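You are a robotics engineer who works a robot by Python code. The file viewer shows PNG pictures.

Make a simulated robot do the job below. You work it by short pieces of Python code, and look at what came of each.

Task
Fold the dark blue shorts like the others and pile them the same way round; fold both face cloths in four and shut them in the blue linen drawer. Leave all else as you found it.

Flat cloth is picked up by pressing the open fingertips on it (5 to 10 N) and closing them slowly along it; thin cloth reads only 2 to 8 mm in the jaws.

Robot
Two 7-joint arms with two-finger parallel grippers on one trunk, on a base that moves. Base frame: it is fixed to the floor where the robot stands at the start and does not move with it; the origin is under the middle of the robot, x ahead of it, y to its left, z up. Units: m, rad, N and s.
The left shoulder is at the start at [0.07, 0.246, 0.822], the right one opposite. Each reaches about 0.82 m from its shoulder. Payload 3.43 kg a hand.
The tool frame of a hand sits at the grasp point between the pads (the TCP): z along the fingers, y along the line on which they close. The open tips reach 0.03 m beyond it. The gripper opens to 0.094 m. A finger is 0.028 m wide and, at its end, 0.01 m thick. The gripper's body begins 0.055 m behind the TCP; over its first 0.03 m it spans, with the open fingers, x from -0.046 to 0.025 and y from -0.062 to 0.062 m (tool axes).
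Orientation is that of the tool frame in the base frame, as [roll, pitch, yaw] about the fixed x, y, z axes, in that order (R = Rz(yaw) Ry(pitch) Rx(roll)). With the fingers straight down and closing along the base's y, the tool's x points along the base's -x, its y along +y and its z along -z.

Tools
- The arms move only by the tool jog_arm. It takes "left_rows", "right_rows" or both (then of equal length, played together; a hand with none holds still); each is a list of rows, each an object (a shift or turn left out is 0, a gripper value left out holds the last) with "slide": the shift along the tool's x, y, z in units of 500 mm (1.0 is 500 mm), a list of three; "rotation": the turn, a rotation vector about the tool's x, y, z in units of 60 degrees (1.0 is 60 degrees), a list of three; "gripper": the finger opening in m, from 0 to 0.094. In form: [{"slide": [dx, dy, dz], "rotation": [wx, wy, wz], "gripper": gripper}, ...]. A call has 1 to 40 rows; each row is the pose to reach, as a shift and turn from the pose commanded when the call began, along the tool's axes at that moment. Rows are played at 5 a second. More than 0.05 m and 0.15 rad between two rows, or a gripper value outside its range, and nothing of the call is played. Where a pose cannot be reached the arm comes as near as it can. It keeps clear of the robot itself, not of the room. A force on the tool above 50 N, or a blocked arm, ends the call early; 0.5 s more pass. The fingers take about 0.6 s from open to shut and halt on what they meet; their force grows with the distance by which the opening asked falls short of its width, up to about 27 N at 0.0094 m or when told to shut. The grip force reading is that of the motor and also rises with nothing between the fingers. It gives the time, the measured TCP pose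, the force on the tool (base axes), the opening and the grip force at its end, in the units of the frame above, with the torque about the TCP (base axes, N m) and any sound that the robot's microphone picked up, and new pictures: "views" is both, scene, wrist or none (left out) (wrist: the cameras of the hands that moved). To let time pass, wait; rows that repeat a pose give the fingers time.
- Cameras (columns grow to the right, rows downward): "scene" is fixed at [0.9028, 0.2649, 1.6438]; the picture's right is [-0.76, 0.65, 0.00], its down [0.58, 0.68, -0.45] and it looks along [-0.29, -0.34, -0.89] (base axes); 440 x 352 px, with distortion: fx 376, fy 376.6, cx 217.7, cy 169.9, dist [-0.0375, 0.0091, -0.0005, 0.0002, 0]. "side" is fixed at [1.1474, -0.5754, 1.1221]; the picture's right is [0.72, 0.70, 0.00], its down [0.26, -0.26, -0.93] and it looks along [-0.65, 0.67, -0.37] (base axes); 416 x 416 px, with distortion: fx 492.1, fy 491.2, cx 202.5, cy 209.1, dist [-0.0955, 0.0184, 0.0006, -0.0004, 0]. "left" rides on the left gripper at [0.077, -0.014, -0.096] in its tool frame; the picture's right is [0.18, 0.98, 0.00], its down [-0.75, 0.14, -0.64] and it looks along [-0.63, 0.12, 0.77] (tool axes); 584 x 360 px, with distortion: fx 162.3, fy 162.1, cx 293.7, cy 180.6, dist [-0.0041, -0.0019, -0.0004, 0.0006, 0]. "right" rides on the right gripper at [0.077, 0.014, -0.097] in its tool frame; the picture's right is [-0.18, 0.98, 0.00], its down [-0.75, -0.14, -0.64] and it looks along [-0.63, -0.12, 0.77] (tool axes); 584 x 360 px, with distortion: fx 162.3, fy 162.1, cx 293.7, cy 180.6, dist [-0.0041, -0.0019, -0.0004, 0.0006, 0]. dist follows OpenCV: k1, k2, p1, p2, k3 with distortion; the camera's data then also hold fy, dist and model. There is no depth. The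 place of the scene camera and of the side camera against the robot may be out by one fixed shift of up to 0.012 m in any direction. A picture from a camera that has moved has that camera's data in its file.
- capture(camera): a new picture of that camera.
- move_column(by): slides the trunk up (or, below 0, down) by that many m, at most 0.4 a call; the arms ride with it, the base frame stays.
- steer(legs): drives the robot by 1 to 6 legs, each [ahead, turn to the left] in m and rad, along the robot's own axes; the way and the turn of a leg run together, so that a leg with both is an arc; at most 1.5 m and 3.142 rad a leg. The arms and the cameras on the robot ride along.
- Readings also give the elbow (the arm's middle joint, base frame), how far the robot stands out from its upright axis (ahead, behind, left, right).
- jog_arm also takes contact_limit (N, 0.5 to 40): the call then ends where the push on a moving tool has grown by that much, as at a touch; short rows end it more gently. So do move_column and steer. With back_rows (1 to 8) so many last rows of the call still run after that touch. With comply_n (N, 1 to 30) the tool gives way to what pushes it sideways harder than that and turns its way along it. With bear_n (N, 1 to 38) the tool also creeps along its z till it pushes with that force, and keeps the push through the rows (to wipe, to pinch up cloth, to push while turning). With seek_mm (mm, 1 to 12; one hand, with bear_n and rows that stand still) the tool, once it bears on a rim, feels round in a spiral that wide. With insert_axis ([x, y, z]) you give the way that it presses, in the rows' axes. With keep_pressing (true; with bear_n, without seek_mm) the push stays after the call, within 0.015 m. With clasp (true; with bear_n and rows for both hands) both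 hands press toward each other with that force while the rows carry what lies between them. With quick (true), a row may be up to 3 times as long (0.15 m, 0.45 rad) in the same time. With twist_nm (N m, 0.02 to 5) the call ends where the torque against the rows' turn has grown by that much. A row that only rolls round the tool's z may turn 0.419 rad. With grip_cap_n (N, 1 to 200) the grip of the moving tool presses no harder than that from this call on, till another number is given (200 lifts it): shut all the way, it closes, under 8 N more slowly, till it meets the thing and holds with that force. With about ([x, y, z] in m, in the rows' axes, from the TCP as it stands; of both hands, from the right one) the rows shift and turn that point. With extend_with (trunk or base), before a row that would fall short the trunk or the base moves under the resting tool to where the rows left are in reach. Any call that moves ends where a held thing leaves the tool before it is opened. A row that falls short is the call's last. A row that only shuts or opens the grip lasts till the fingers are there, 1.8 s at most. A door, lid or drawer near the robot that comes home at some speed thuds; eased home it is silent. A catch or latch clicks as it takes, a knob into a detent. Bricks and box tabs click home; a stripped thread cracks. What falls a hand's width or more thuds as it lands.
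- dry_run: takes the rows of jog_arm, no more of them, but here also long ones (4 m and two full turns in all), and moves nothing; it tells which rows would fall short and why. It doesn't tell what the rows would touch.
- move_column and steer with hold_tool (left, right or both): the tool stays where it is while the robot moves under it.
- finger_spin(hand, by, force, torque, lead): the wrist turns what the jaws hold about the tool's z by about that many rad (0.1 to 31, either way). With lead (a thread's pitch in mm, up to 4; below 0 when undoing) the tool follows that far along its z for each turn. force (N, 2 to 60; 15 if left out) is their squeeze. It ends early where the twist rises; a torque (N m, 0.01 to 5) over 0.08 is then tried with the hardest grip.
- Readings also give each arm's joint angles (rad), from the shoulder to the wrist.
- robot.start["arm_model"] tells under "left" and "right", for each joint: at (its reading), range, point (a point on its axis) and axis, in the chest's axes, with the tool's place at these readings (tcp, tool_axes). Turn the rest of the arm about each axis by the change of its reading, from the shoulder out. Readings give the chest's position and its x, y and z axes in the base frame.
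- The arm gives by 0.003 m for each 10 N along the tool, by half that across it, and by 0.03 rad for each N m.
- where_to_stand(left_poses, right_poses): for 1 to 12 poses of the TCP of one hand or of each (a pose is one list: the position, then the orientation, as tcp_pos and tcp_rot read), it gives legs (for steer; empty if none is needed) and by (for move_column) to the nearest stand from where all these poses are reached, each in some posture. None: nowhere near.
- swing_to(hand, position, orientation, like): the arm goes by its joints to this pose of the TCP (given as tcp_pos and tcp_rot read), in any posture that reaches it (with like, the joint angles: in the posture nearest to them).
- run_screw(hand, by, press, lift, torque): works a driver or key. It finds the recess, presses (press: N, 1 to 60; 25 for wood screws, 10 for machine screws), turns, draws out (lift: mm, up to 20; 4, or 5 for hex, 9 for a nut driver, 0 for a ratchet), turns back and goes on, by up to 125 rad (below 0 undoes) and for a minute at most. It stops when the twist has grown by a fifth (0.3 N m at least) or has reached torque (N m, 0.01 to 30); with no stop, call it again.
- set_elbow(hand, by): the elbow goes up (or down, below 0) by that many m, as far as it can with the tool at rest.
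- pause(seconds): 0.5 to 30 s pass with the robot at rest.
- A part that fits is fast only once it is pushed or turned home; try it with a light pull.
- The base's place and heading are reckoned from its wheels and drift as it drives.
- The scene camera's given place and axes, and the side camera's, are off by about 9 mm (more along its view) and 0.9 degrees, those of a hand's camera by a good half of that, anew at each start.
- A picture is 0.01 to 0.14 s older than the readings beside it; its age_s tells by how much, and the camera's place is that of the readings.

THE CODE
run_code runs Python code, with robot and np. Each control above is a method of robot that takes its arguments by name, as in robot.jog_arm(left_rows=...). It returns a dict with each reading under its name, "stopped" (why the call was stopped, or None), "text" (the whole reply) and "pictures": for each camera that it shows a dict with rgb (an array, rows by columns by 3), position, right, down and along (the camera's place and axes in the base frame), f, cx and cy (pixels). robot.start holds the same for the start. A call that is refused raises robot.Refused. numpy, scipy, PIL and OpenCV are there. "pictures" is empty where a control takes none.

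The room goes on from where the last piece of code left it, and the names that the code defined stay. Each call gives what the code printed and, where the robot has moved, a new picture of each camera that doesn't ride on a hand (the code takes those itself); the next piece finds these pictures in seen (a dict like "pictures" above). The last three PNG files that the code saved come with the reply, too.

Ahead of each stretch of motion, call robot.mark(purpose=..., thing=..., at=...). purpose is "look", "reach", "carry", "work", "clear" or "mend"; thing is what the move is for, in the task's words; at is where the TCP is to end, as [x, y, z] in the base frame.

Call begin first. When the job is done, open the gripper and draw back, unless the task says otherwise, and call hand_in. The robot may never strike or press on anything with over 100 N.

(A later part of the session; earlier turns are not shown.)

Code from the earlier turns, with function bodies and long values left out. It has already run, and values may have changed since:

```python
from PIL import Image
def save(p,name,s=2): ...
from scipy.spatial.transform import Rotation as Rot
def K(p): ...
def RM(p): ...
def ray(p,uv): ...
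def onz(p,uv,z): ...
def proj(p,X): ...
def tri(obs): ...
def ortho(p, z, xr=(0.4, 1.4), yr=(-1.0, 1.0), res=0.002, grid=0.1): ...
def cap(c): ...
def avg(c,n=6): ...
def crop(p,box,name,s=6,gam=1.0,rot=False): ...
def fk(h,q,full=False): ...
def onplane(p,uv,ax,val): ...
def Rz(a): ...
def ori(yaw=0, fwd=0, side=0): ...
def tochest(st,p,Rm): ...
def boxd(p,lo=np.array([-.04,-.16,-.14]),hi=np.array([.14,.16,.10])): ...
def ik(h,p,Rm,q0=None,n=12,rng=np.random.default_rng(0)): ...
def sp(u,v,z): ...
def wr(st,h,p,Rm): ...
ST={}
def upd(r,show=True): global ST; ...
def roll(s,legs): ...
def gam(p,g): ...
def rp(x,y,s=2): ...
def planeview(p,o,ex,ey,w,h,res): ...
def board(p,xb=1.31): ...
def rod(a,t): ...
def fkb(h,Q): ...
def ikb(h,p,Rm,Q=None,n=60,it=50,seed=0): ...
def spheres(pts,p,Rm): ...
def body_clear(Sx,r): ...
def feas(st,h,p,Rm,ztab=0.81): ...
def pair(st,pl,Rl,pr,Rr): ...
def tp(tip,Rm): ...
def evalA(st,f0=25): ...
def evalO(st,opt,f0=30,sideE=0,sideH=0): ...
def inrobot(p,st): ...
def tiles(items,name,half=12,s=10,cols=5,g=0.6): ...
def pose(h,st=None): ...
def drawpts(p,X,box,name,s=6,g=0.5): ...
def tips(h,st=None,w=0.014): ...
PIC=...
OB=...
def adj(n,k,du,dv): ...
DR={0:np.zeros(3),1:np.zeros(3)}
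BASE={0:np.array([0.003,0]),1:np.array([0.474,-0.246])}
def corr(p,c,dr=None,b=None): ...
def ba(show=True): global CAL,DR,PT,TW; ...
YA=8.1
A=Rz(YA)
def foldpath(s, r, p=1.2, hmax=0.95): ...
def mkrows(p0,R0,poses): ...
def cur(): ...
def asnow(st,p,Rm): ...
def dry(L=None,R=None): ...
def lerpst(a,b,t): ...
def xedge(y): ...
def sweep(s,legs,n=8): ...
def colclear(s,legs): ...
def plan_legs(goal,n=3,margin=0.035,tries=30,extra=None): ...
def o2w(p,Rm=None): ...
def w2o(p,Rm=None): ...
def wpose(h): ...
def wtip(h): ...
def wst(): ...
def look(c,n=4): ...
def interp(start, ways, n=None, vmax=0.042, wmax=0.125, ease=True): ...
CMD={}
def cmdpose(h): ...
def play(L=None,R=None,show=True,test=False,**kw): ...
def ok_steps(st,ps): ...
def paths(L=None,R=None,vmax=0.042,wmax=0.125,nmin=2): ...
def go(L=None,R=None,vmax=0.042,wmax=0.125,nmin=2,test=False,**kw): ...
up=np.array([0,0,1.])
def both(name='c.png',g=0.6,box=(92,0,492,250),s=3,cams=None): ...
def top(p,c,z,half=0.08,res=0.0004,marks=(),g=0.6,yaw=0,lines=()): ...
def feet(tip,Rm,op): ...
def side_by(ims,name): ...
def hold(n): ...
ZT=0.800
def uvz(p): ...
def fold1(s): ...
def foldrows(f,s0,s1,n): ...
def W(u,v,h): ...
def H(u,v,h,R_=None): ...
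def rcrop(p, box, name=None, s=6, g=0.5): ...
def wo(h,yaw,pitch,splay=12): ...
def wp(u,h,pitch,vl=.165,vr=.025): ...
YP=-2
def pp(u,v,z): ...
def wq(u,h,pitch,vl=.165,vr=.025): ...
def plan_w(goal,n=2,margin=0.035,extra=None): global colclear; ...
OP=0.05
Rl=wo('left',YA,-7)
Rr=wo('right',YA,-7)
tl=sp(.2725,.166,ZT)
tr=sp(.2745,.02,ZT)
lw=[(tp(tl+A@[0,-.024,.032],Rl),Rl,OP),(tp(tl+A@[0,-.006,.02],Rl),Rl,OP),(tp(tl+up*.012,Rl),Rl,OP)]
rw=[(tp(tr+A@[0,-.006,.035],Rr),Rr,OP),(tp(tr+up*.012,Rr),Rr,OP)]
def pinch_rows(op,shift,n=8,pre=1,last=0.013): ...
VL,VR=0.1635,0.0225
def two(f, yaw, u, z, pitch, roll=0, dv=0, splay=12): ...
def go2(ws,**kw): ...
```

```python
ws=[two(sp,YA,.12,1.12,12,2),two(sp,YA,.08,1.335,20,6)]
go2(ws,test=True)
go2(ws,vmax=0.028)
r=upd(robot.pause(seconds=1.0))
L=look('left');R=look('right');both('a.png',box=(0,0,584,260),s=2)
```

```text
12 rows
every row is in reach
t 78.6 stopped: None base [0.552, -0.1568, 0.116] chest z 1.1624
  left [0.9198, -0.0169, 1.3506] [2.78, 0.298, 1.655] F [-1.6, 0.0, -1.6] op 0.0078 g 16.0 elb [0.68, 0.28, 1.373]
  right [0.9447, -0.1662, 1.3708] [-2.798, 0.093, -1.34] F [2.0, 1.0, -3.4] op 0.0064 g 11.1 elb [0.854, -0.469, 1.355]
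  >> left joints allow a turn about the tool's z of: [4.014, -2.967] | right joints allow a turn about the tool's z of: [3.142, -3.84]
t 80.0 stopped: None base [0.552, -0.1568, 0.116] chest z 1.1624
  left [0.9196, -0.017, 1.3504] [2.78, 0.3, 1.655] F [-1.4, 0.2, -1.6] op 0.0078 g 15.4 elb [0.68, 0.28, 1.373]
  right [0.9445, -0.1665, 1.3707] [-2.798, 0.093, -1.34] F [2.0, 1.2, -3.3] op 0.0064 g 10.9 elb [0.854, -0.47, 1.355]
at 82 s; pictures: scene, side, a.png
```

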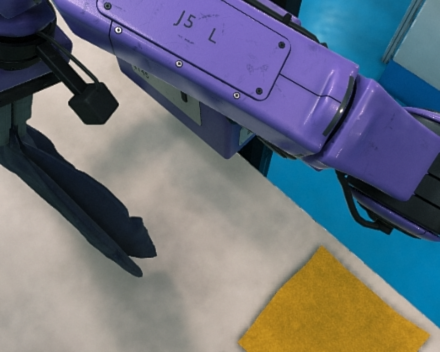

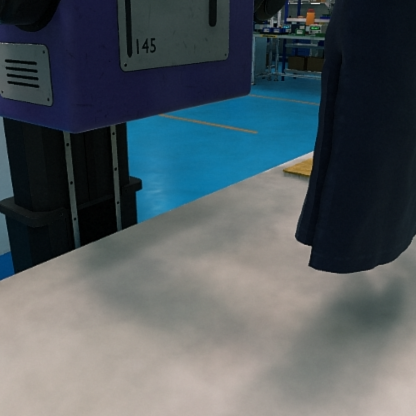

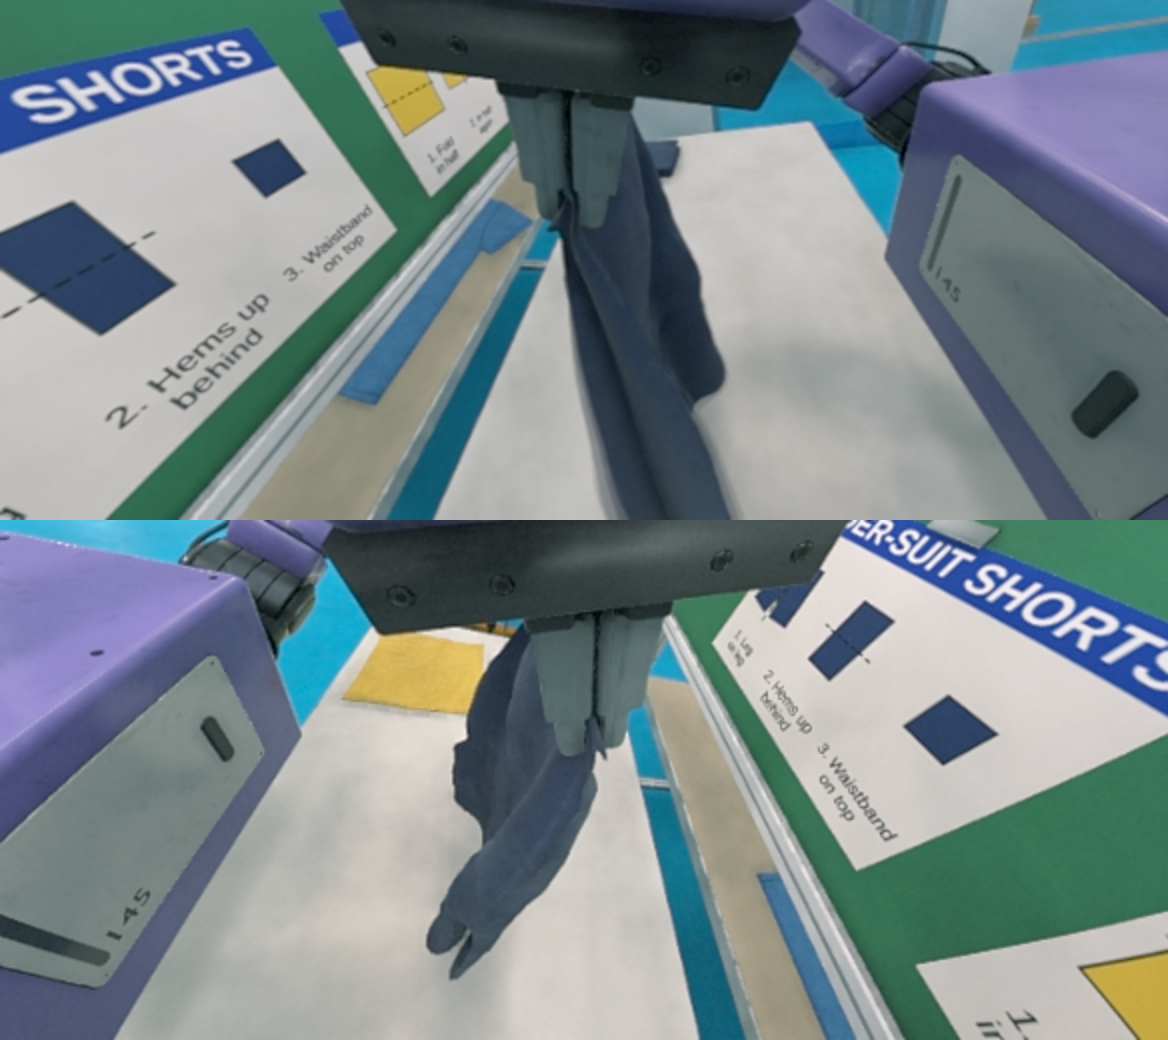

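```python
legc=lambda w:np.r_[np.hypot(w[:,0]-.649,w[:,1]+1.069)-.33,np.hypot(w[:,0]-.531,w[:,1]-.579)-.33]
S4=(0.585,-0.70,-14)
l3=plan_w(S4,3,extra=legc);l4=plan_w(S4,4,extra=legc)
st=S4+(1.162,)
print([pair(st,*sum(two(pp,YP,*a),())) for a in[(-.24,1.335,25,6),(-.1,1.22,35,0),(0,1.10,40,0),(-.12,1.0,40,0),(-.23,.89,35,0),(-.27,.88,0,0)]])
Sx=look('scene',2);Dx=look('side',2)
print('hem corners',uvz(tri([(Dx,[309,266]),(R,rp(453,979-520+200))])[0]),uvz(tri([(Dx,[296,238]),(R,rp(430,950-520+200))])[0]))
```

```text
[[-0.2913, -1.1588], [0.4431, -0.5687], [0.3274, 1.384]] cost 1.457 clear 0.035
[[-0.2218, -0.6941], [0.1186, -0.8696], [0.3364, 0.0233], [0.2317, 1.1968]] cost 1.355 clear 0.035
[0.063, 0.063, 0.063, 0.063, 0.063, 0.063]
hem corners [ 0.05627614 -0.01727062  0.89490616] [0.02635302 0.01258385 0.90392271]
at 82 s; pictures: none, as the robot has not moved
```

```python
r=upd(robot.steer(legs=l4));CMD.clear()
print(wst())
L=look('left',2);R=look('right',2);both('a.png',box=(0,0,584,260),s=2)
```

```text
t 91.3 stopped: None base [0.615, -0.6911, -0.232] chest z 1.1624
  left [1.0053, -0.6895, 1.3512] [2.78, 0.298, 1.318] F [-1.5, 0.5, -1.3] op 0.0074 g 14.8 elb [0.88, -0.328, 1.374]
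  right [0.9782, -0.8382, 1.3713] [-2.796, 0.096, -1.677] F [1.9, 0.1, -3.3] op 0.0062 g 10.6 elb [0.792, -1.093, 1.355]
(np.float64(0.605865962163224), np.float64(-0.693296651713667), np.float64(-14.255458086982767), 1.1624)
at 94 s; pictures: scene, side, a.png
```

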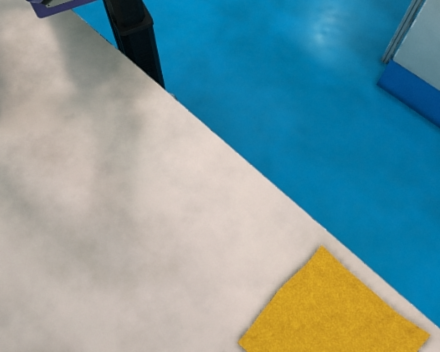

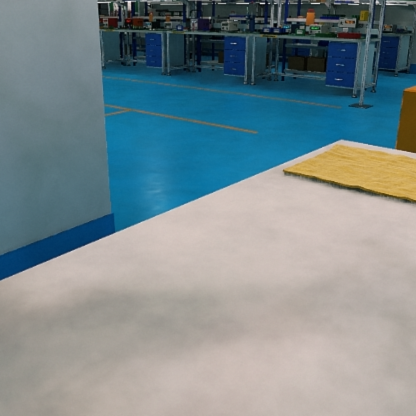

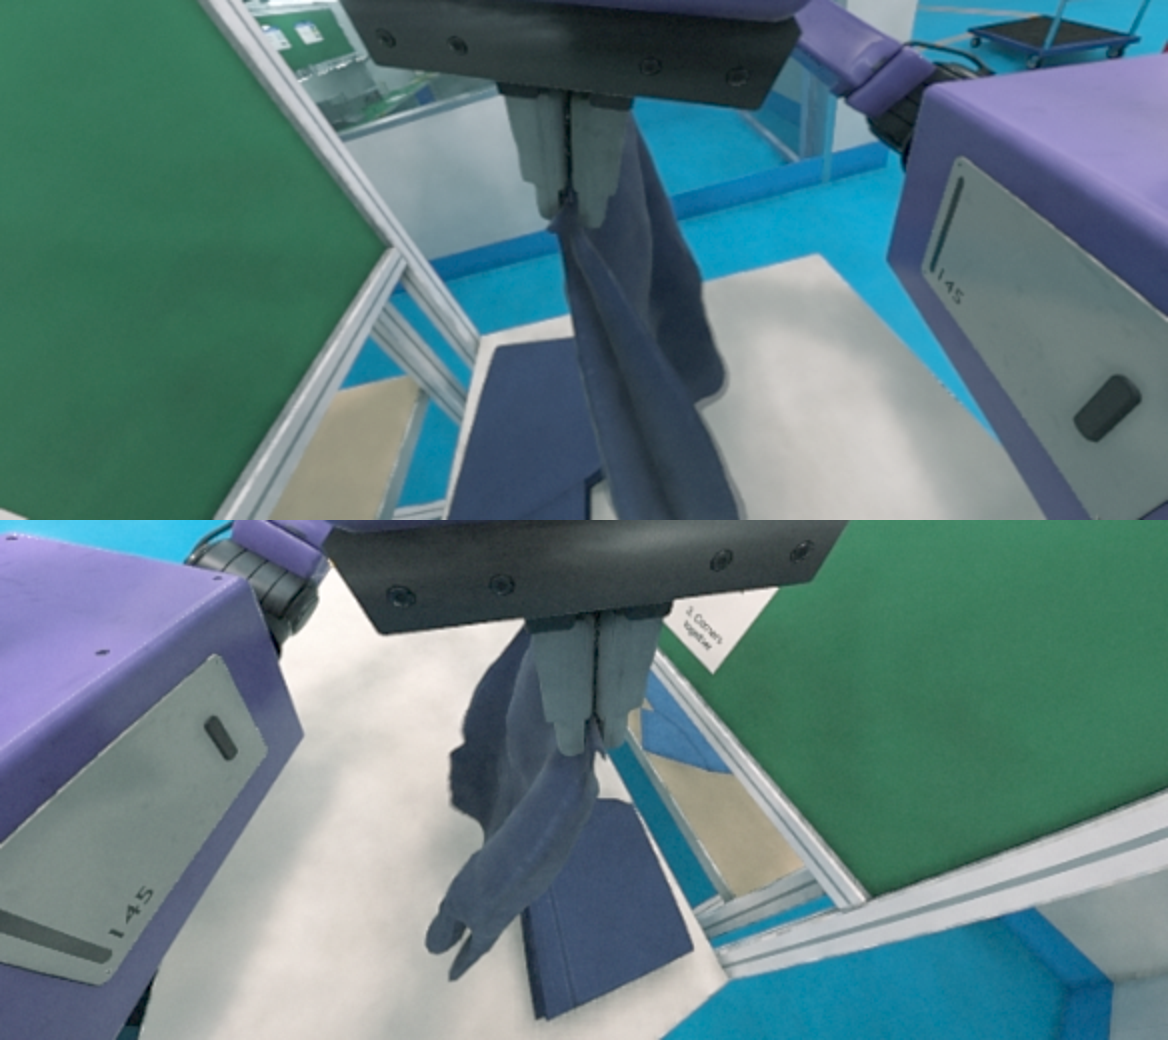

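```python
def bp(x,y,box=(0,0,584,260),s=2): return [box[2]-x/s-.5,box[3]-y/s-.5]
PIC['L5']=(avg('left'),'left',5);PIC['R5']=(avg('right'),'right',5);BASE[5]=np.array(ST['robot x, y, heading'][:2])
OB.pop('tFL',None)
OB['tNR']['L5']=bp(820,254)
OB['pFR']={'L5':bp(496,346),'R5':bp(692,950-520),'L1':rp(1002,385)}
OB['pNR']={'R5':bp(547,1018-520),'L1':rp(1120,536)}
OB['tFR']={'L5':bp(480,336),'R5':bp(728,979-520),'L1':rp(977,373)}
OB['bCorner']={'L5':bp(388,248),'R5':bp(871,897-520),'L1':rp(1139,232)}
OB['chart']={'R5':bp(714,675-520),'L1':rp(952,197)}
OB['pileH']['L5']=[0,0];del OB['pileH']['L5']
items=[(PIC[k][0],uv,n+' '+k) for n in('tNR','pFR','pNR','tFR','bCorner','chart') for k,uv in OB[n].items()]
tiles(items,'a.png',half=10,s=10,cols=6)
ba();DRIFT=(DR[5].copy(),BASE[5].copy());print(wst())
L=look('left',2);R=look('right',2)
side_by([top(p,[1.17,-0.82],0.845,half=.22,res=.0008,g=.5) for p in(L,R)],'b.png')
```

```text
rms 0.4064307616812582 [(('hemRi', 'D0'), array([1.9, 0.3])), (('gNL', 'L1'), array([ 1.7, -0.3])), (('tip', 'S0'), array([1.5, 0.1]))]
{'scene': array([ 0.0032,  0.0006, -0.0025,  0.0025,  0.0043,  0.0003]), 'side': array([0.0008, 0.0021, 0.0087, 0.0128, 0.0047, 0.0002]), 'left': array([-0.002 , -0.0018, -0.0095,  0.0006,  0.0033, -0.0034]), 'right': array([ 0.003 ,  0.    , -0.0006, -0.0048, -0.0009, -0.0031])} {0: array([0., 0., 0.]), 1: array([-0.00277433, -0.00068977, -0.00276426]), 2: array([ 0.00208832,  0.00163792, -0.01924696]), 4: array([ 0.00024866, -0.00192763, -0.01522684]), 5: array([-0.02801482, -0.00997453, -0.01837353])} 0.01304315188131377
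hemLo [0.6433 0.0801 0.8093]
hemLi [ 0.684  -0.1961  0.8027]
hemRi [ 0.6932 -0.264   0.8035]
hemRo [ 0.7333 -0.5419  0.8064]
crotch [ 0.8753 -0.2035  0.8024]
waistL [1.1331 0.0292 0.814 ]
waistR [ 1.1855 -0.3551  0.812 ]
waistC [ 1.0992 -0.1721  0.8073]
yNR [0.5762 0.2441 0.8042]
yNL [0.5438 0.5223 0.8046]
yFR [0.8548 0.2719 0.8037]
gNR [0.8961 0.2758 0.8043]
gFR [1.1791 0.2709 0.8007]
tNL [0.5121 0.597  0.797 ]
tNR [ 0.6299 -1.0833  0.799 ]
pileH [ 1.1228 -0.6837  0.8079]
h1 [0.5111 0.2369 0.7014]
h2 [0.5009 0.3531 0.7055]
foot1 [0.531  0.5769 0.0154]
foot2 [ 0.651  -1.0729  0.0149]
gNL [0.8995 0.5601 0.8017]
gFL [1.1837 0.5636 0.7941]
yFL [0.8221 0.5593 0.801 ]
pFR [ 1.2909 -0.9629  0.8609]
pNR [ 1.0425 -0.9574  0.8426]
tFR [ 1.3649 -1.0211  0.8113]
bCorner [ 1.3798 -0.9835  1.124 ]
chart [ 1.3578 -0.6417  1.1714]
(np.float64(0.5869851783356448), np.float64(-0.7010745329423563), np.float64(-14.345346673793333), 1.1624)
at 94 s; pictures: a.png, b.png
```

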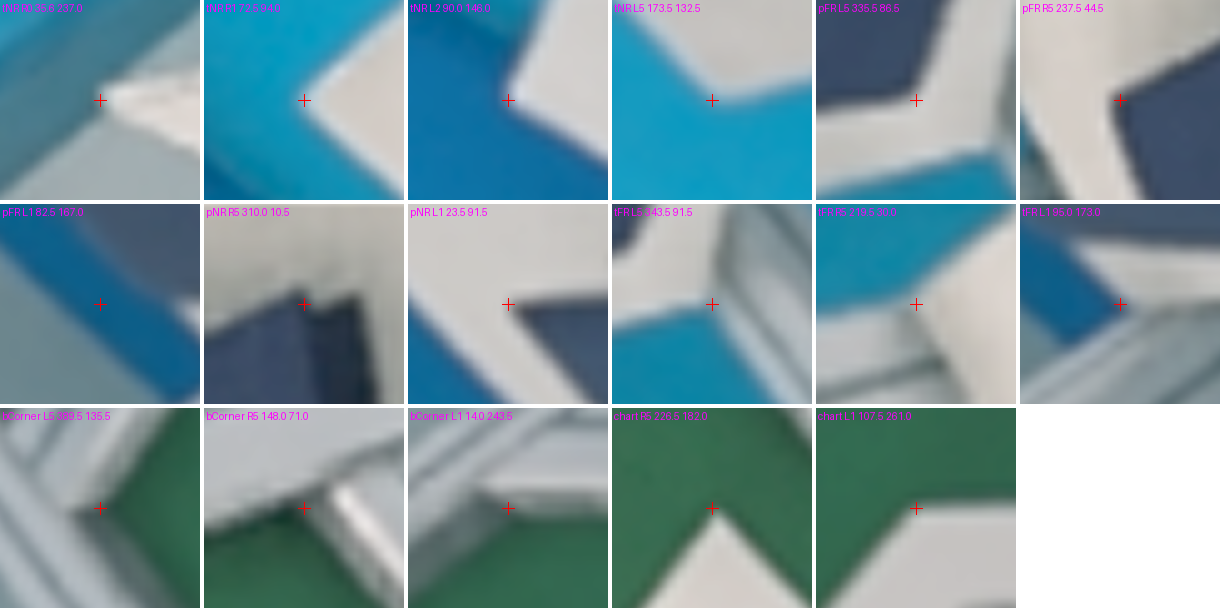

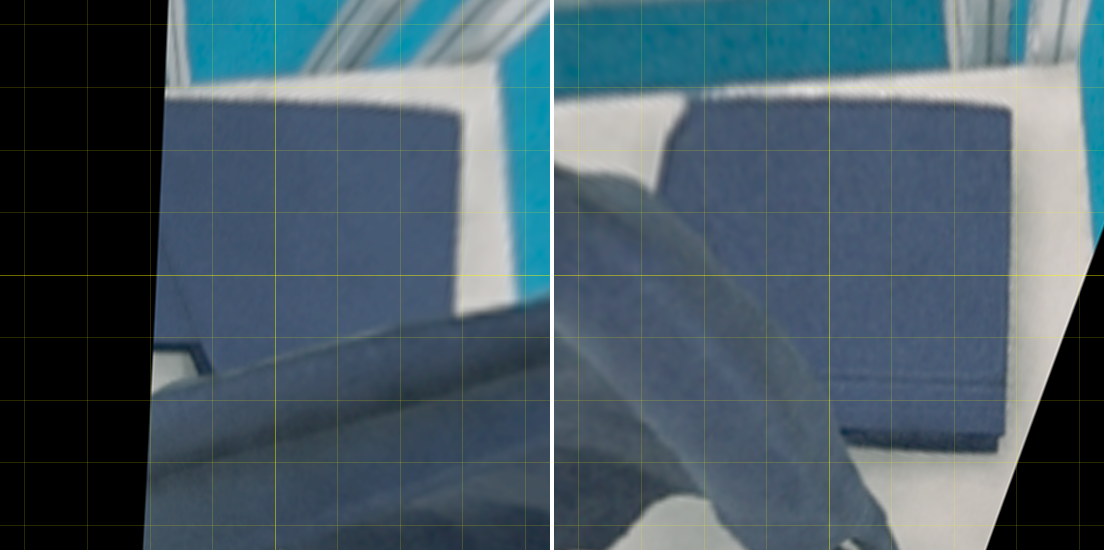

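```python
CP=np.array([1.302,-0.965,0]);YP=-1.8;AP=Rz(YP);ZP_=0.85
def puv(p): return (np.array(p)-CP)@AP
print(puv(wtip('left')),puv(wtip('right')))
ws=[two(pp,YP,-.19,ZP_+.475,25,3,dv=.004),two(pp,YP,-.165,ZP_+.455,27,1.5,dv=.004)]
go2(ws,test=True)
go2(ws,vmax=0.016,wmax=0.05)
upd(robot.pause(seconds=0.8),False)
L=look('left',2);R=look('right',2);both('a.png',box=(0,0,584,260),s=2)
side_by([top(p,pp(-.13,.15,0),0.86,half=.22,res=.0008,g=.5,yaw=YP) for p in(L,R)],'b.png')
```

```text
[-0.32435319  0.23750304  1.32437669] [-0.34749426  0.10073388  1.34320372]
7 rows
every row is in reach
t 97.2 stopped: None base [0.615, -0.6911, -0.232] chest z 1.1623
  left [1.1594, -0.7645, 1.3285] [2.663, 0.216, 1.461] F [-1.3, -0.3, -1.6] op 0.0072 g 14.8 elb [0.931, -0.438, 1.38]
  right [1.1581, -0.9173, 1.3328] [-2.665, 0.162, -1.487] F [2.1, 0.5, -2.9] op 0.0062 g 10.5 elb [0.857, -1.084, 1.28]
  >> left joints allow a turn about the tool's z of: [3.665, -3.491] | right joints allow a turn about the tool's z of: [4.189, -2.269]
at 99 s; pictures: scene, side, a.png, b.png
```

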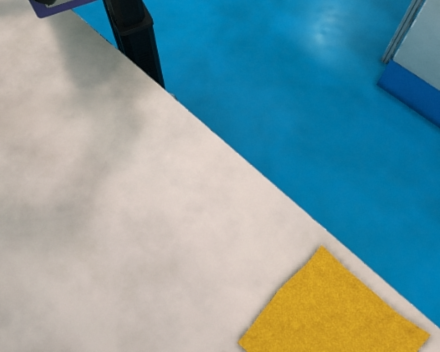

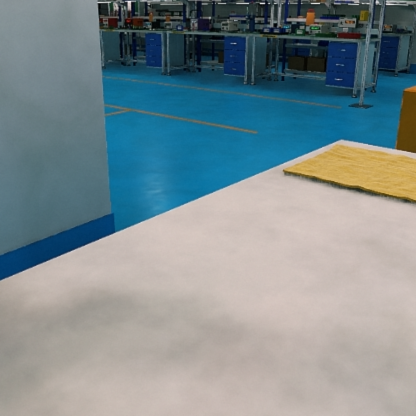

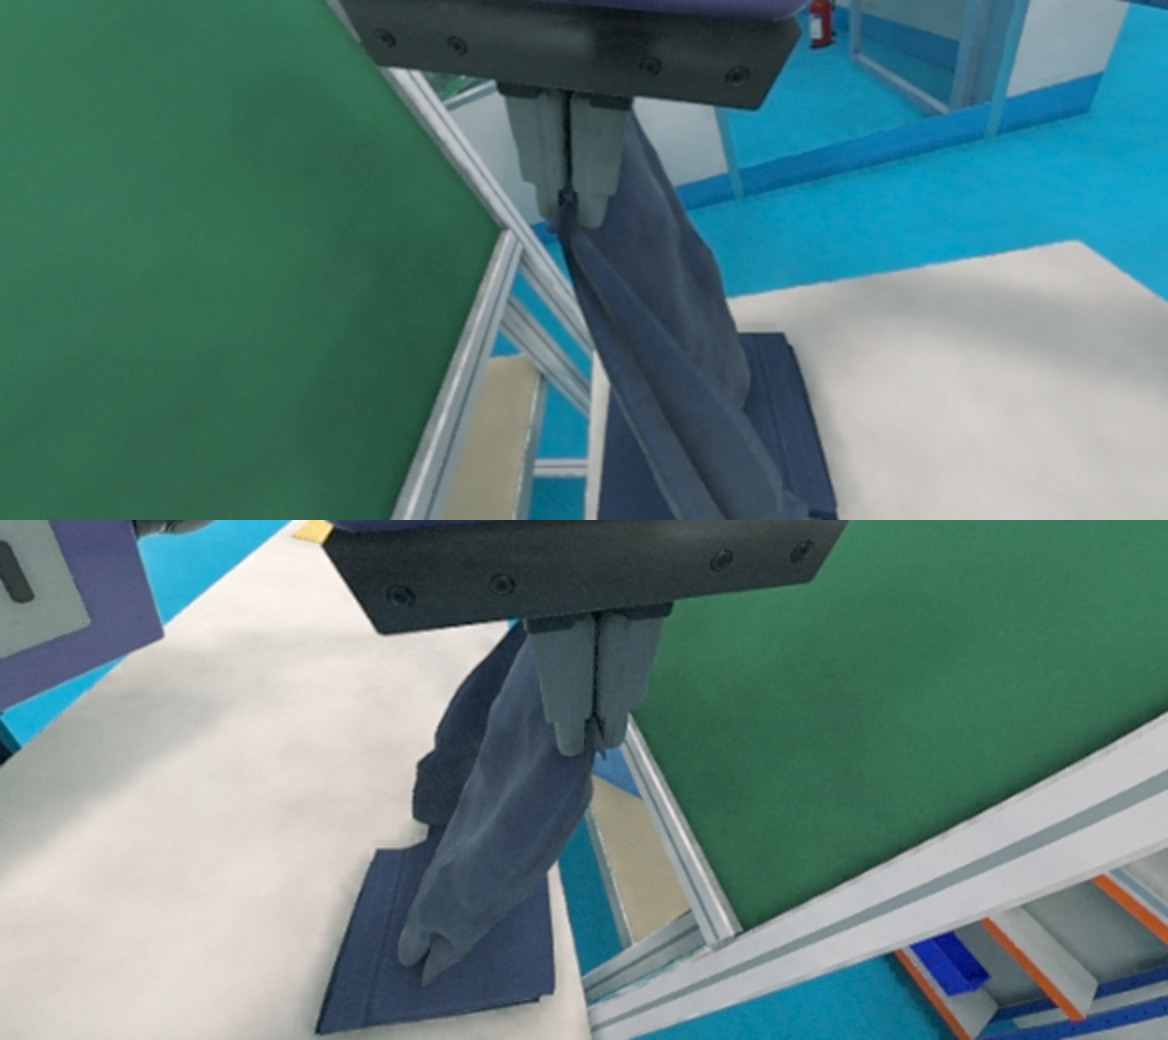

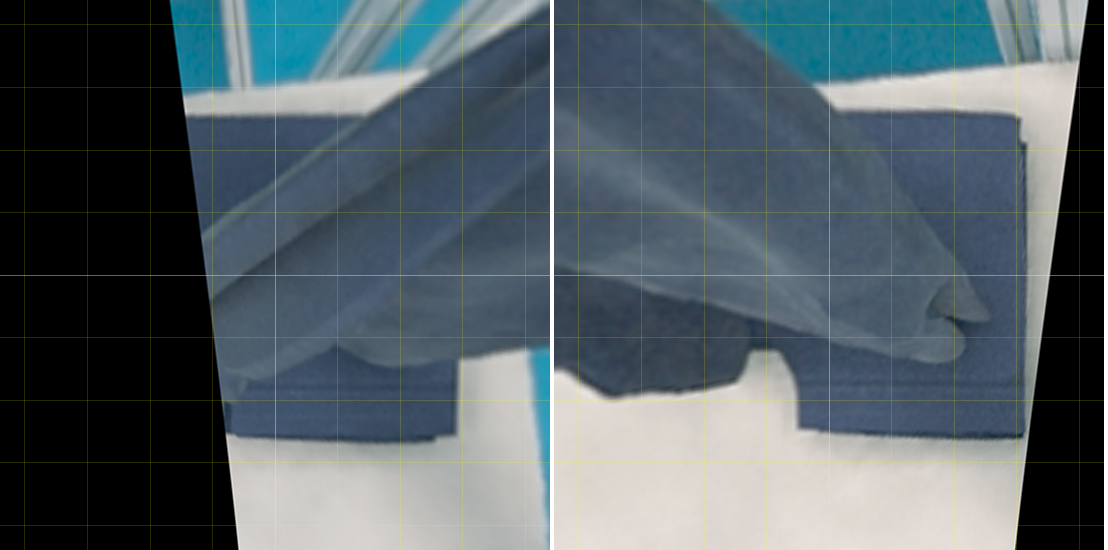

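```python
robot.mark(purpose='work',thing='dark blue shorts',at=[float(v) for v in w2o(two(pp,YP,-.216,ZP_+.05,35)[0][0])])
ws=[two(pp,YP,-.168,ZP_+.44,28,1,dv=.004),two(pp,YP,-.142,ZP_+.42,30,0.5,dv=.003),two(pp,YP,-.10,ZP_+.382,33,0,dv=.002),two(pp,YP,-.06,ZP_+.34,36,0,dv=.002)]
go2(ws,vmax=0.012,wmax=0.05)
L=look('left',2);R=look('right',2);both('a.png',box=(0,0,584,260),s=2)
side_by([top(p,pp(-.13,.15,0),0.865,half=.22,res=.0008,g=.5,yaw=YP) for p in(L,R)],'b.png')
```

```text
t 102.5 stopped: None base [0.615, -0.6911, -0.232] chest z 1.1619
  left [1.26, -0.769, 1.2134] [2.508, 0.171, 1.436] F [-0.1, -0.2, -1.0] op 0.0072 g 15.1 elb [0.976, -0.444, 1.33]
  right [1.2583, -0.9221, 1.2135] [-2.505, 0.173, -1.457] F [2.1, 1.1, -3.5] op 0.0062 g 10.6 elb [0.885, -1.081, 1.195]
  >> left joints allow a turn about the tool's z of: [2.967, -4.014] | right joints allow a turn about the tool's z of: [3.665, -2.443]
at 103 s; pictures: scene, side, a.png, b.png
```

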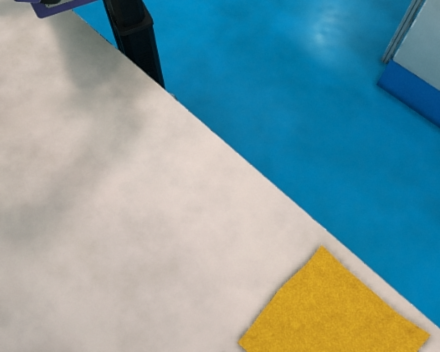

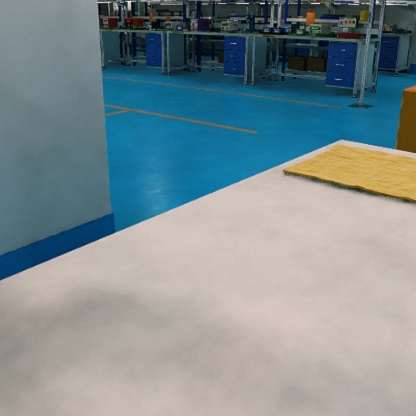

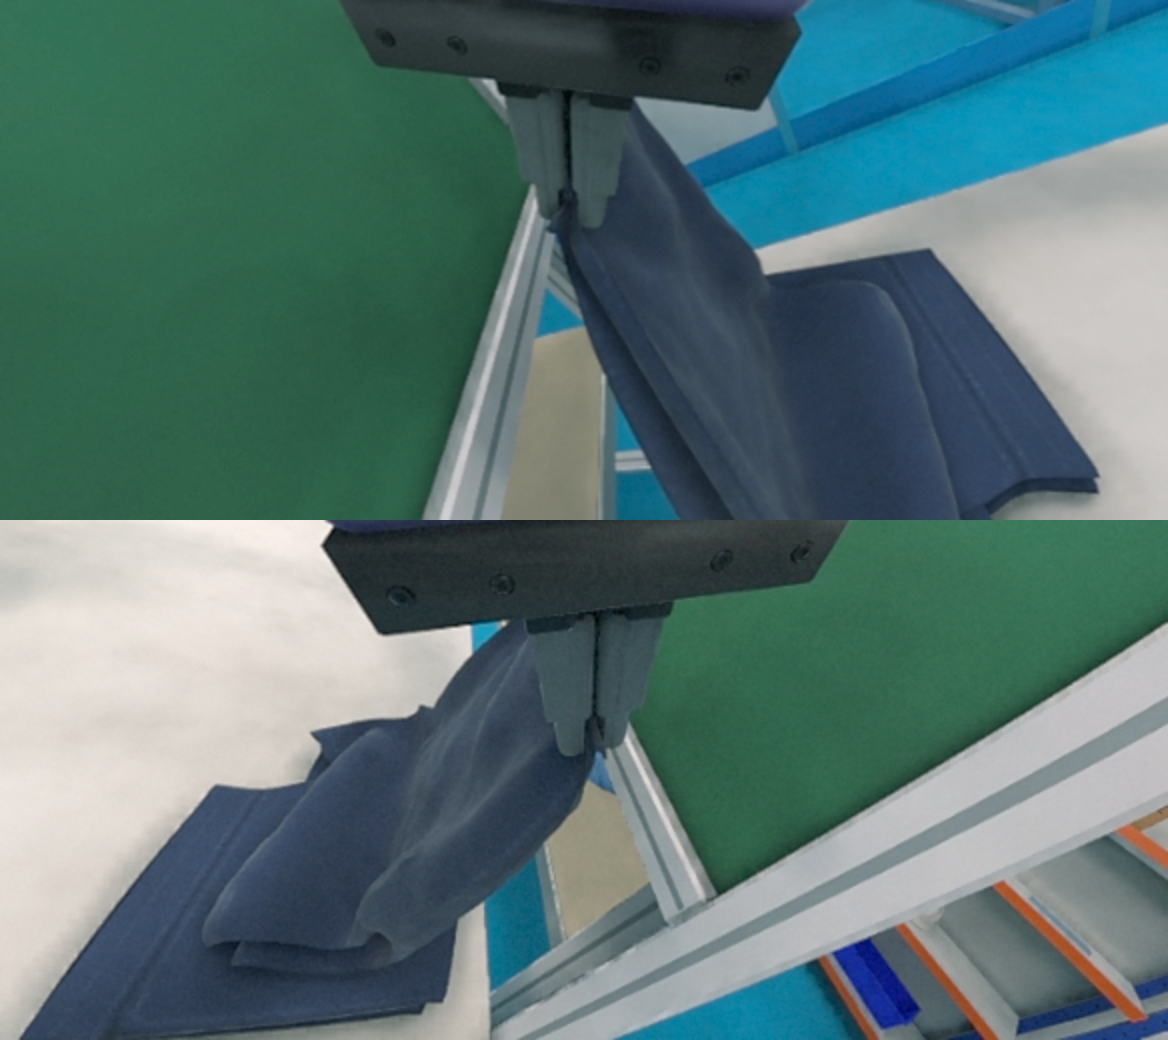

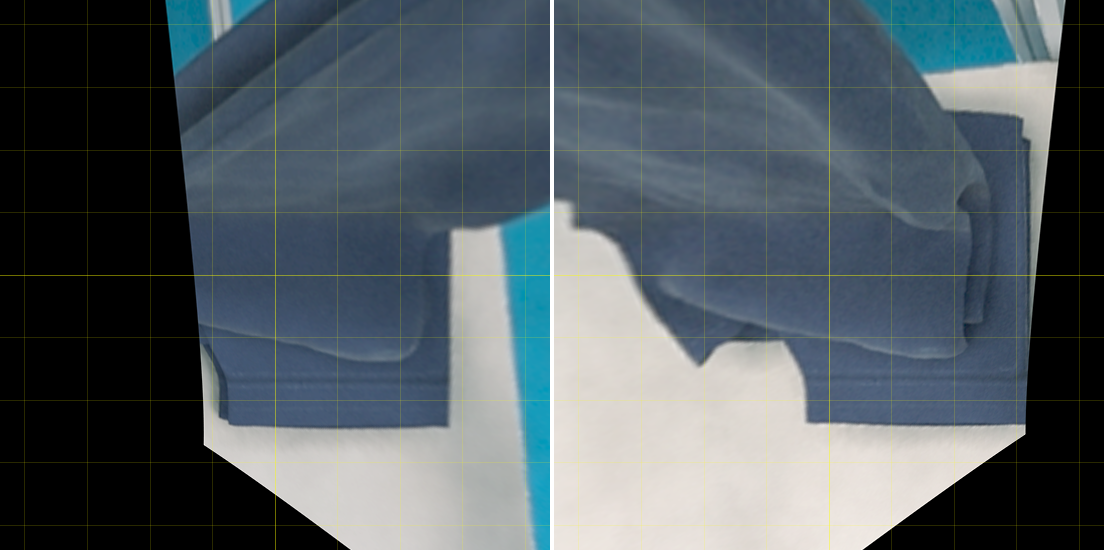

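```python
L=look('left',8);R=look('right',8)
def enh(p,box,name=None,s=7,lo=15,hi=110):
    a=p['rgb'][::-1,::-1][box[1]//2:box[3]//2,box[0]//2:box[2]//2].astype(float)
    a=(np.clip((a-lo)/(hi-lo),0,1)**.8*255).astype('u1');im=Image.fromarray(a).resize((a.shape[1]*s,a.shape[0]*s),Image.BICUBIC)
    if name: im.save(name)
    return im
enh(R,(160,360,520,700),'a.png',7,10,90);enh(L,(720,430,1120,720),'b.png',6,10,90)
```

```text
at 103 s; pictures: a.png, b.png
```

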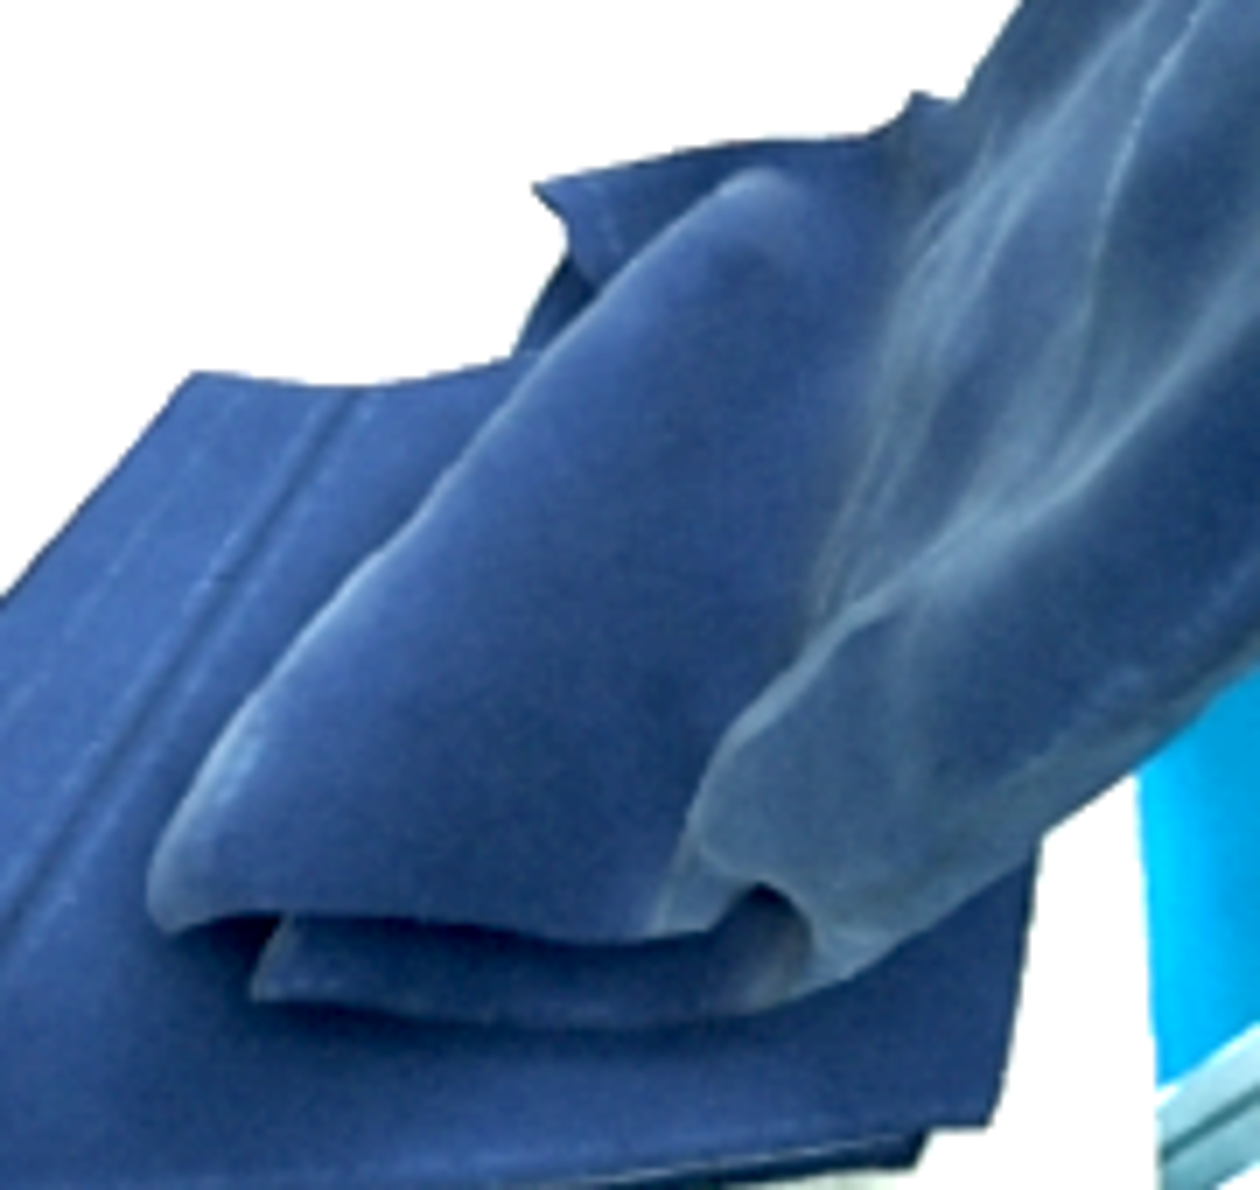

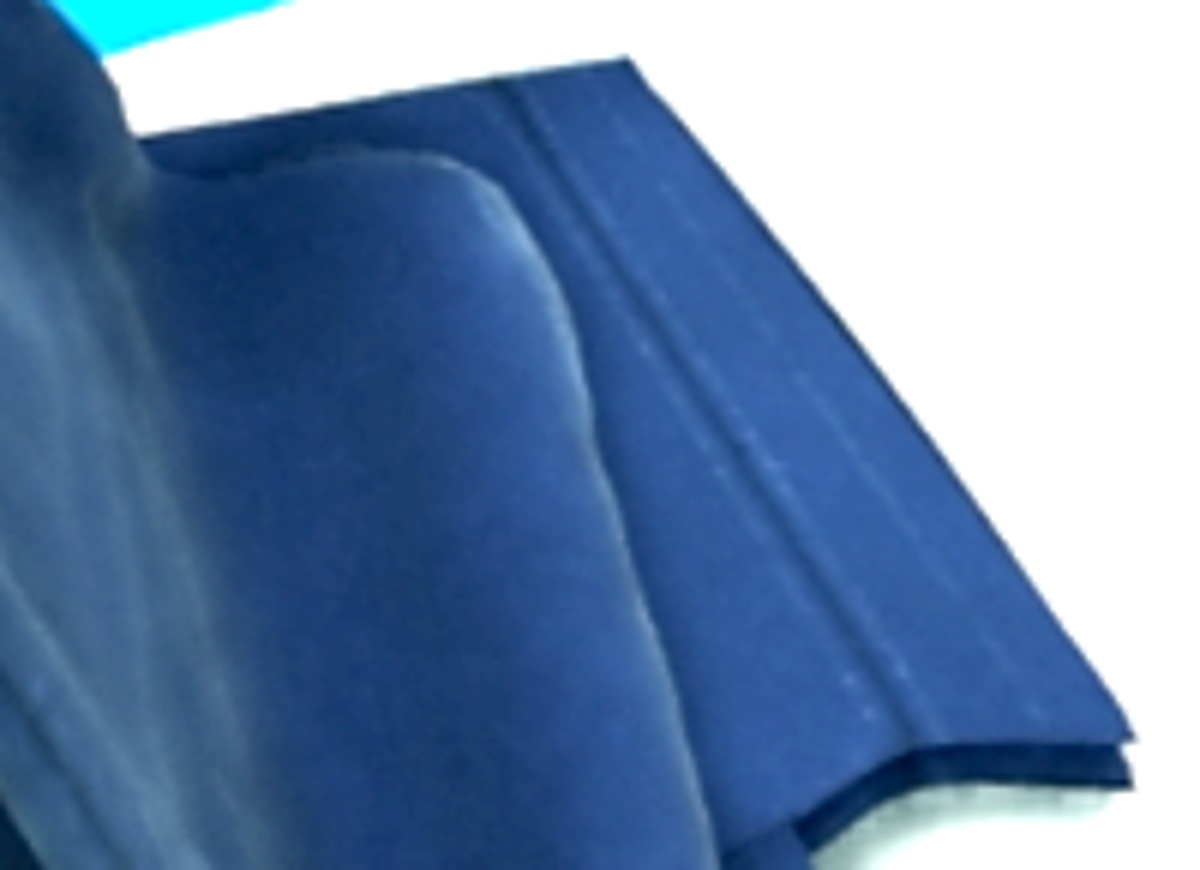

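```python
ws=[two(pp,YP,-.035,ZP_+.358,38,0,dv=.002),two(pp,YP,-.01,ZP_+.356,40,0,dv=.002)]
go2(ws,test=True)
go2(ws,vmax=0.01,wmax=0.05)
L=look('left',4);R=look('right',4)
enh(R,(100,360,520,720),'a.png',6,10,90)
side_by([top(p,pp(-.13,.15,0),0.865,half=.22,res=.0008,g=.5,yaw=YP) for p in(L,R)],'b.png')
```

```text
2 rows
every row is in reach
t 105.2 stopped: None base [0.615, -0.6911, -0.232] chest z 1.1619
  left [1.309, -0.7698, 1.2277] [2.438, 0.164, 1.422] F [-1.5, 0.6, -2.2] op 0.0072 g 15.1 elb [0.984, -0.4681, 1.32]
  right [1.3071, -0.9221, 1.2279] [-2.436, 0.159, -1.449] F [2.6, -0.3, -3.6] op 0.0062 g 10.5 elb [0.898, -1.038, 1.218]
  >> left joints allow a turn about the tool's z of: [2.793, -3.84] | right joints allow a turn about the tool's z of: [3.84, -2.094]
at 105 s; pictures: scene, side, a.png, b.png
```

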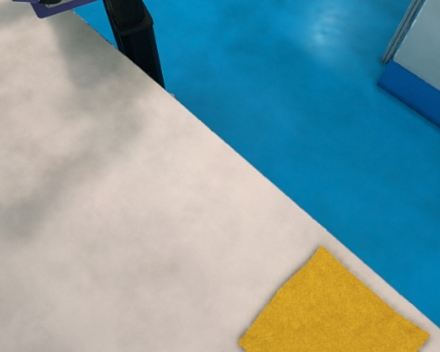

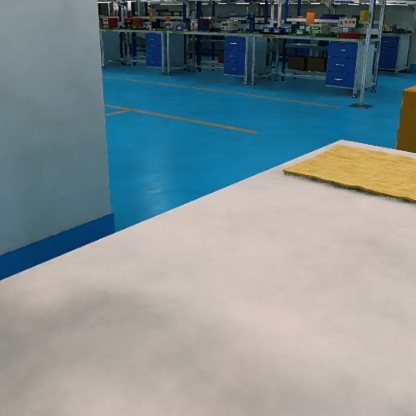

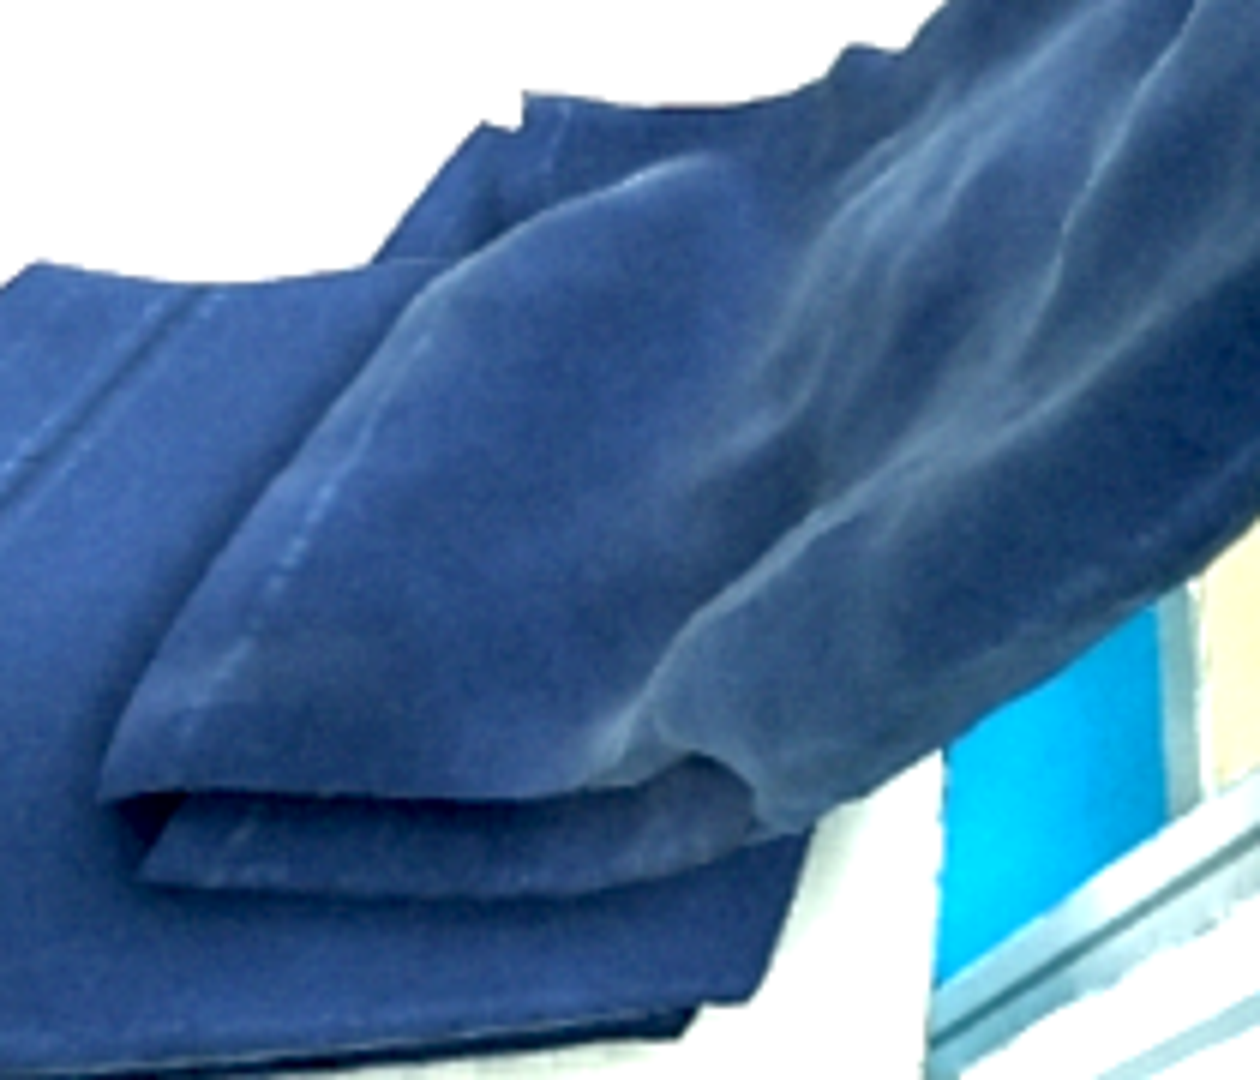

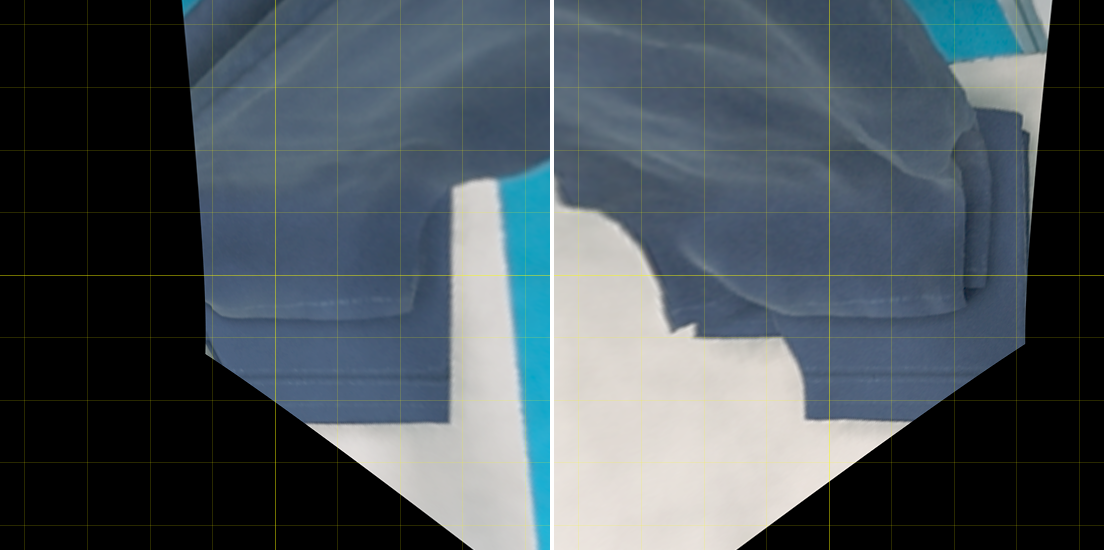

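```python
robot.mark(purpose='mend',thing='dark blue shorts',at=[float(v) for v in w2o(two(pp,YP,-.085,ZP_+.38,35)[0][0])])
ws=[two(pp,YP,-.09,ZP_+.43,33,1,dv=.005),two(pp,YP,-.17,ZP_+.485,27,6,dv=.05),two(pp,YP,-.29,ZP_+.475,22,10,dv=.105)]
go2(ws,test=True)
go2(ws,vmax=0.018,wmax=0.05)
upd(robot.pause(seconds=0.8),False)
L=look('left',2);R=look('right',2);both('a.png',box=(0,0,584,260),s=2)
side_by([top(p,pp(-.2,.15,0),0.87,half=.22,res=.0008,g=.5,yaw=YP) for p in(L,R)],'b.png')
```

```text
12 rows
every row is in reach
t 110.6 stopped: None base [0.615, -0.6911, -0.232] chest z 1.1626
  left [1.0384, -0.6586, 1.3385] [2.733, 0.37, 1.471] F [-0.8, 0.5, -1.6] op 0.0072 g 14.5 elb [0.881, -0.301, 1.352]
  right [1.0367, -0.8094, 1.3643] [-2.759, 0.017, -1.51] F [1.7, -0.1, -3.1] op 0.0062 g 10.7 elb [0.82, -1.055, 1.354]
  >> left joints allow a turn about the tool's z of: [4.189, -2.793] | right joints allow a turn about the tool's z of: [3.491, -3.665]
at 112 s; pictures: scene, side, a.png, b.png
```

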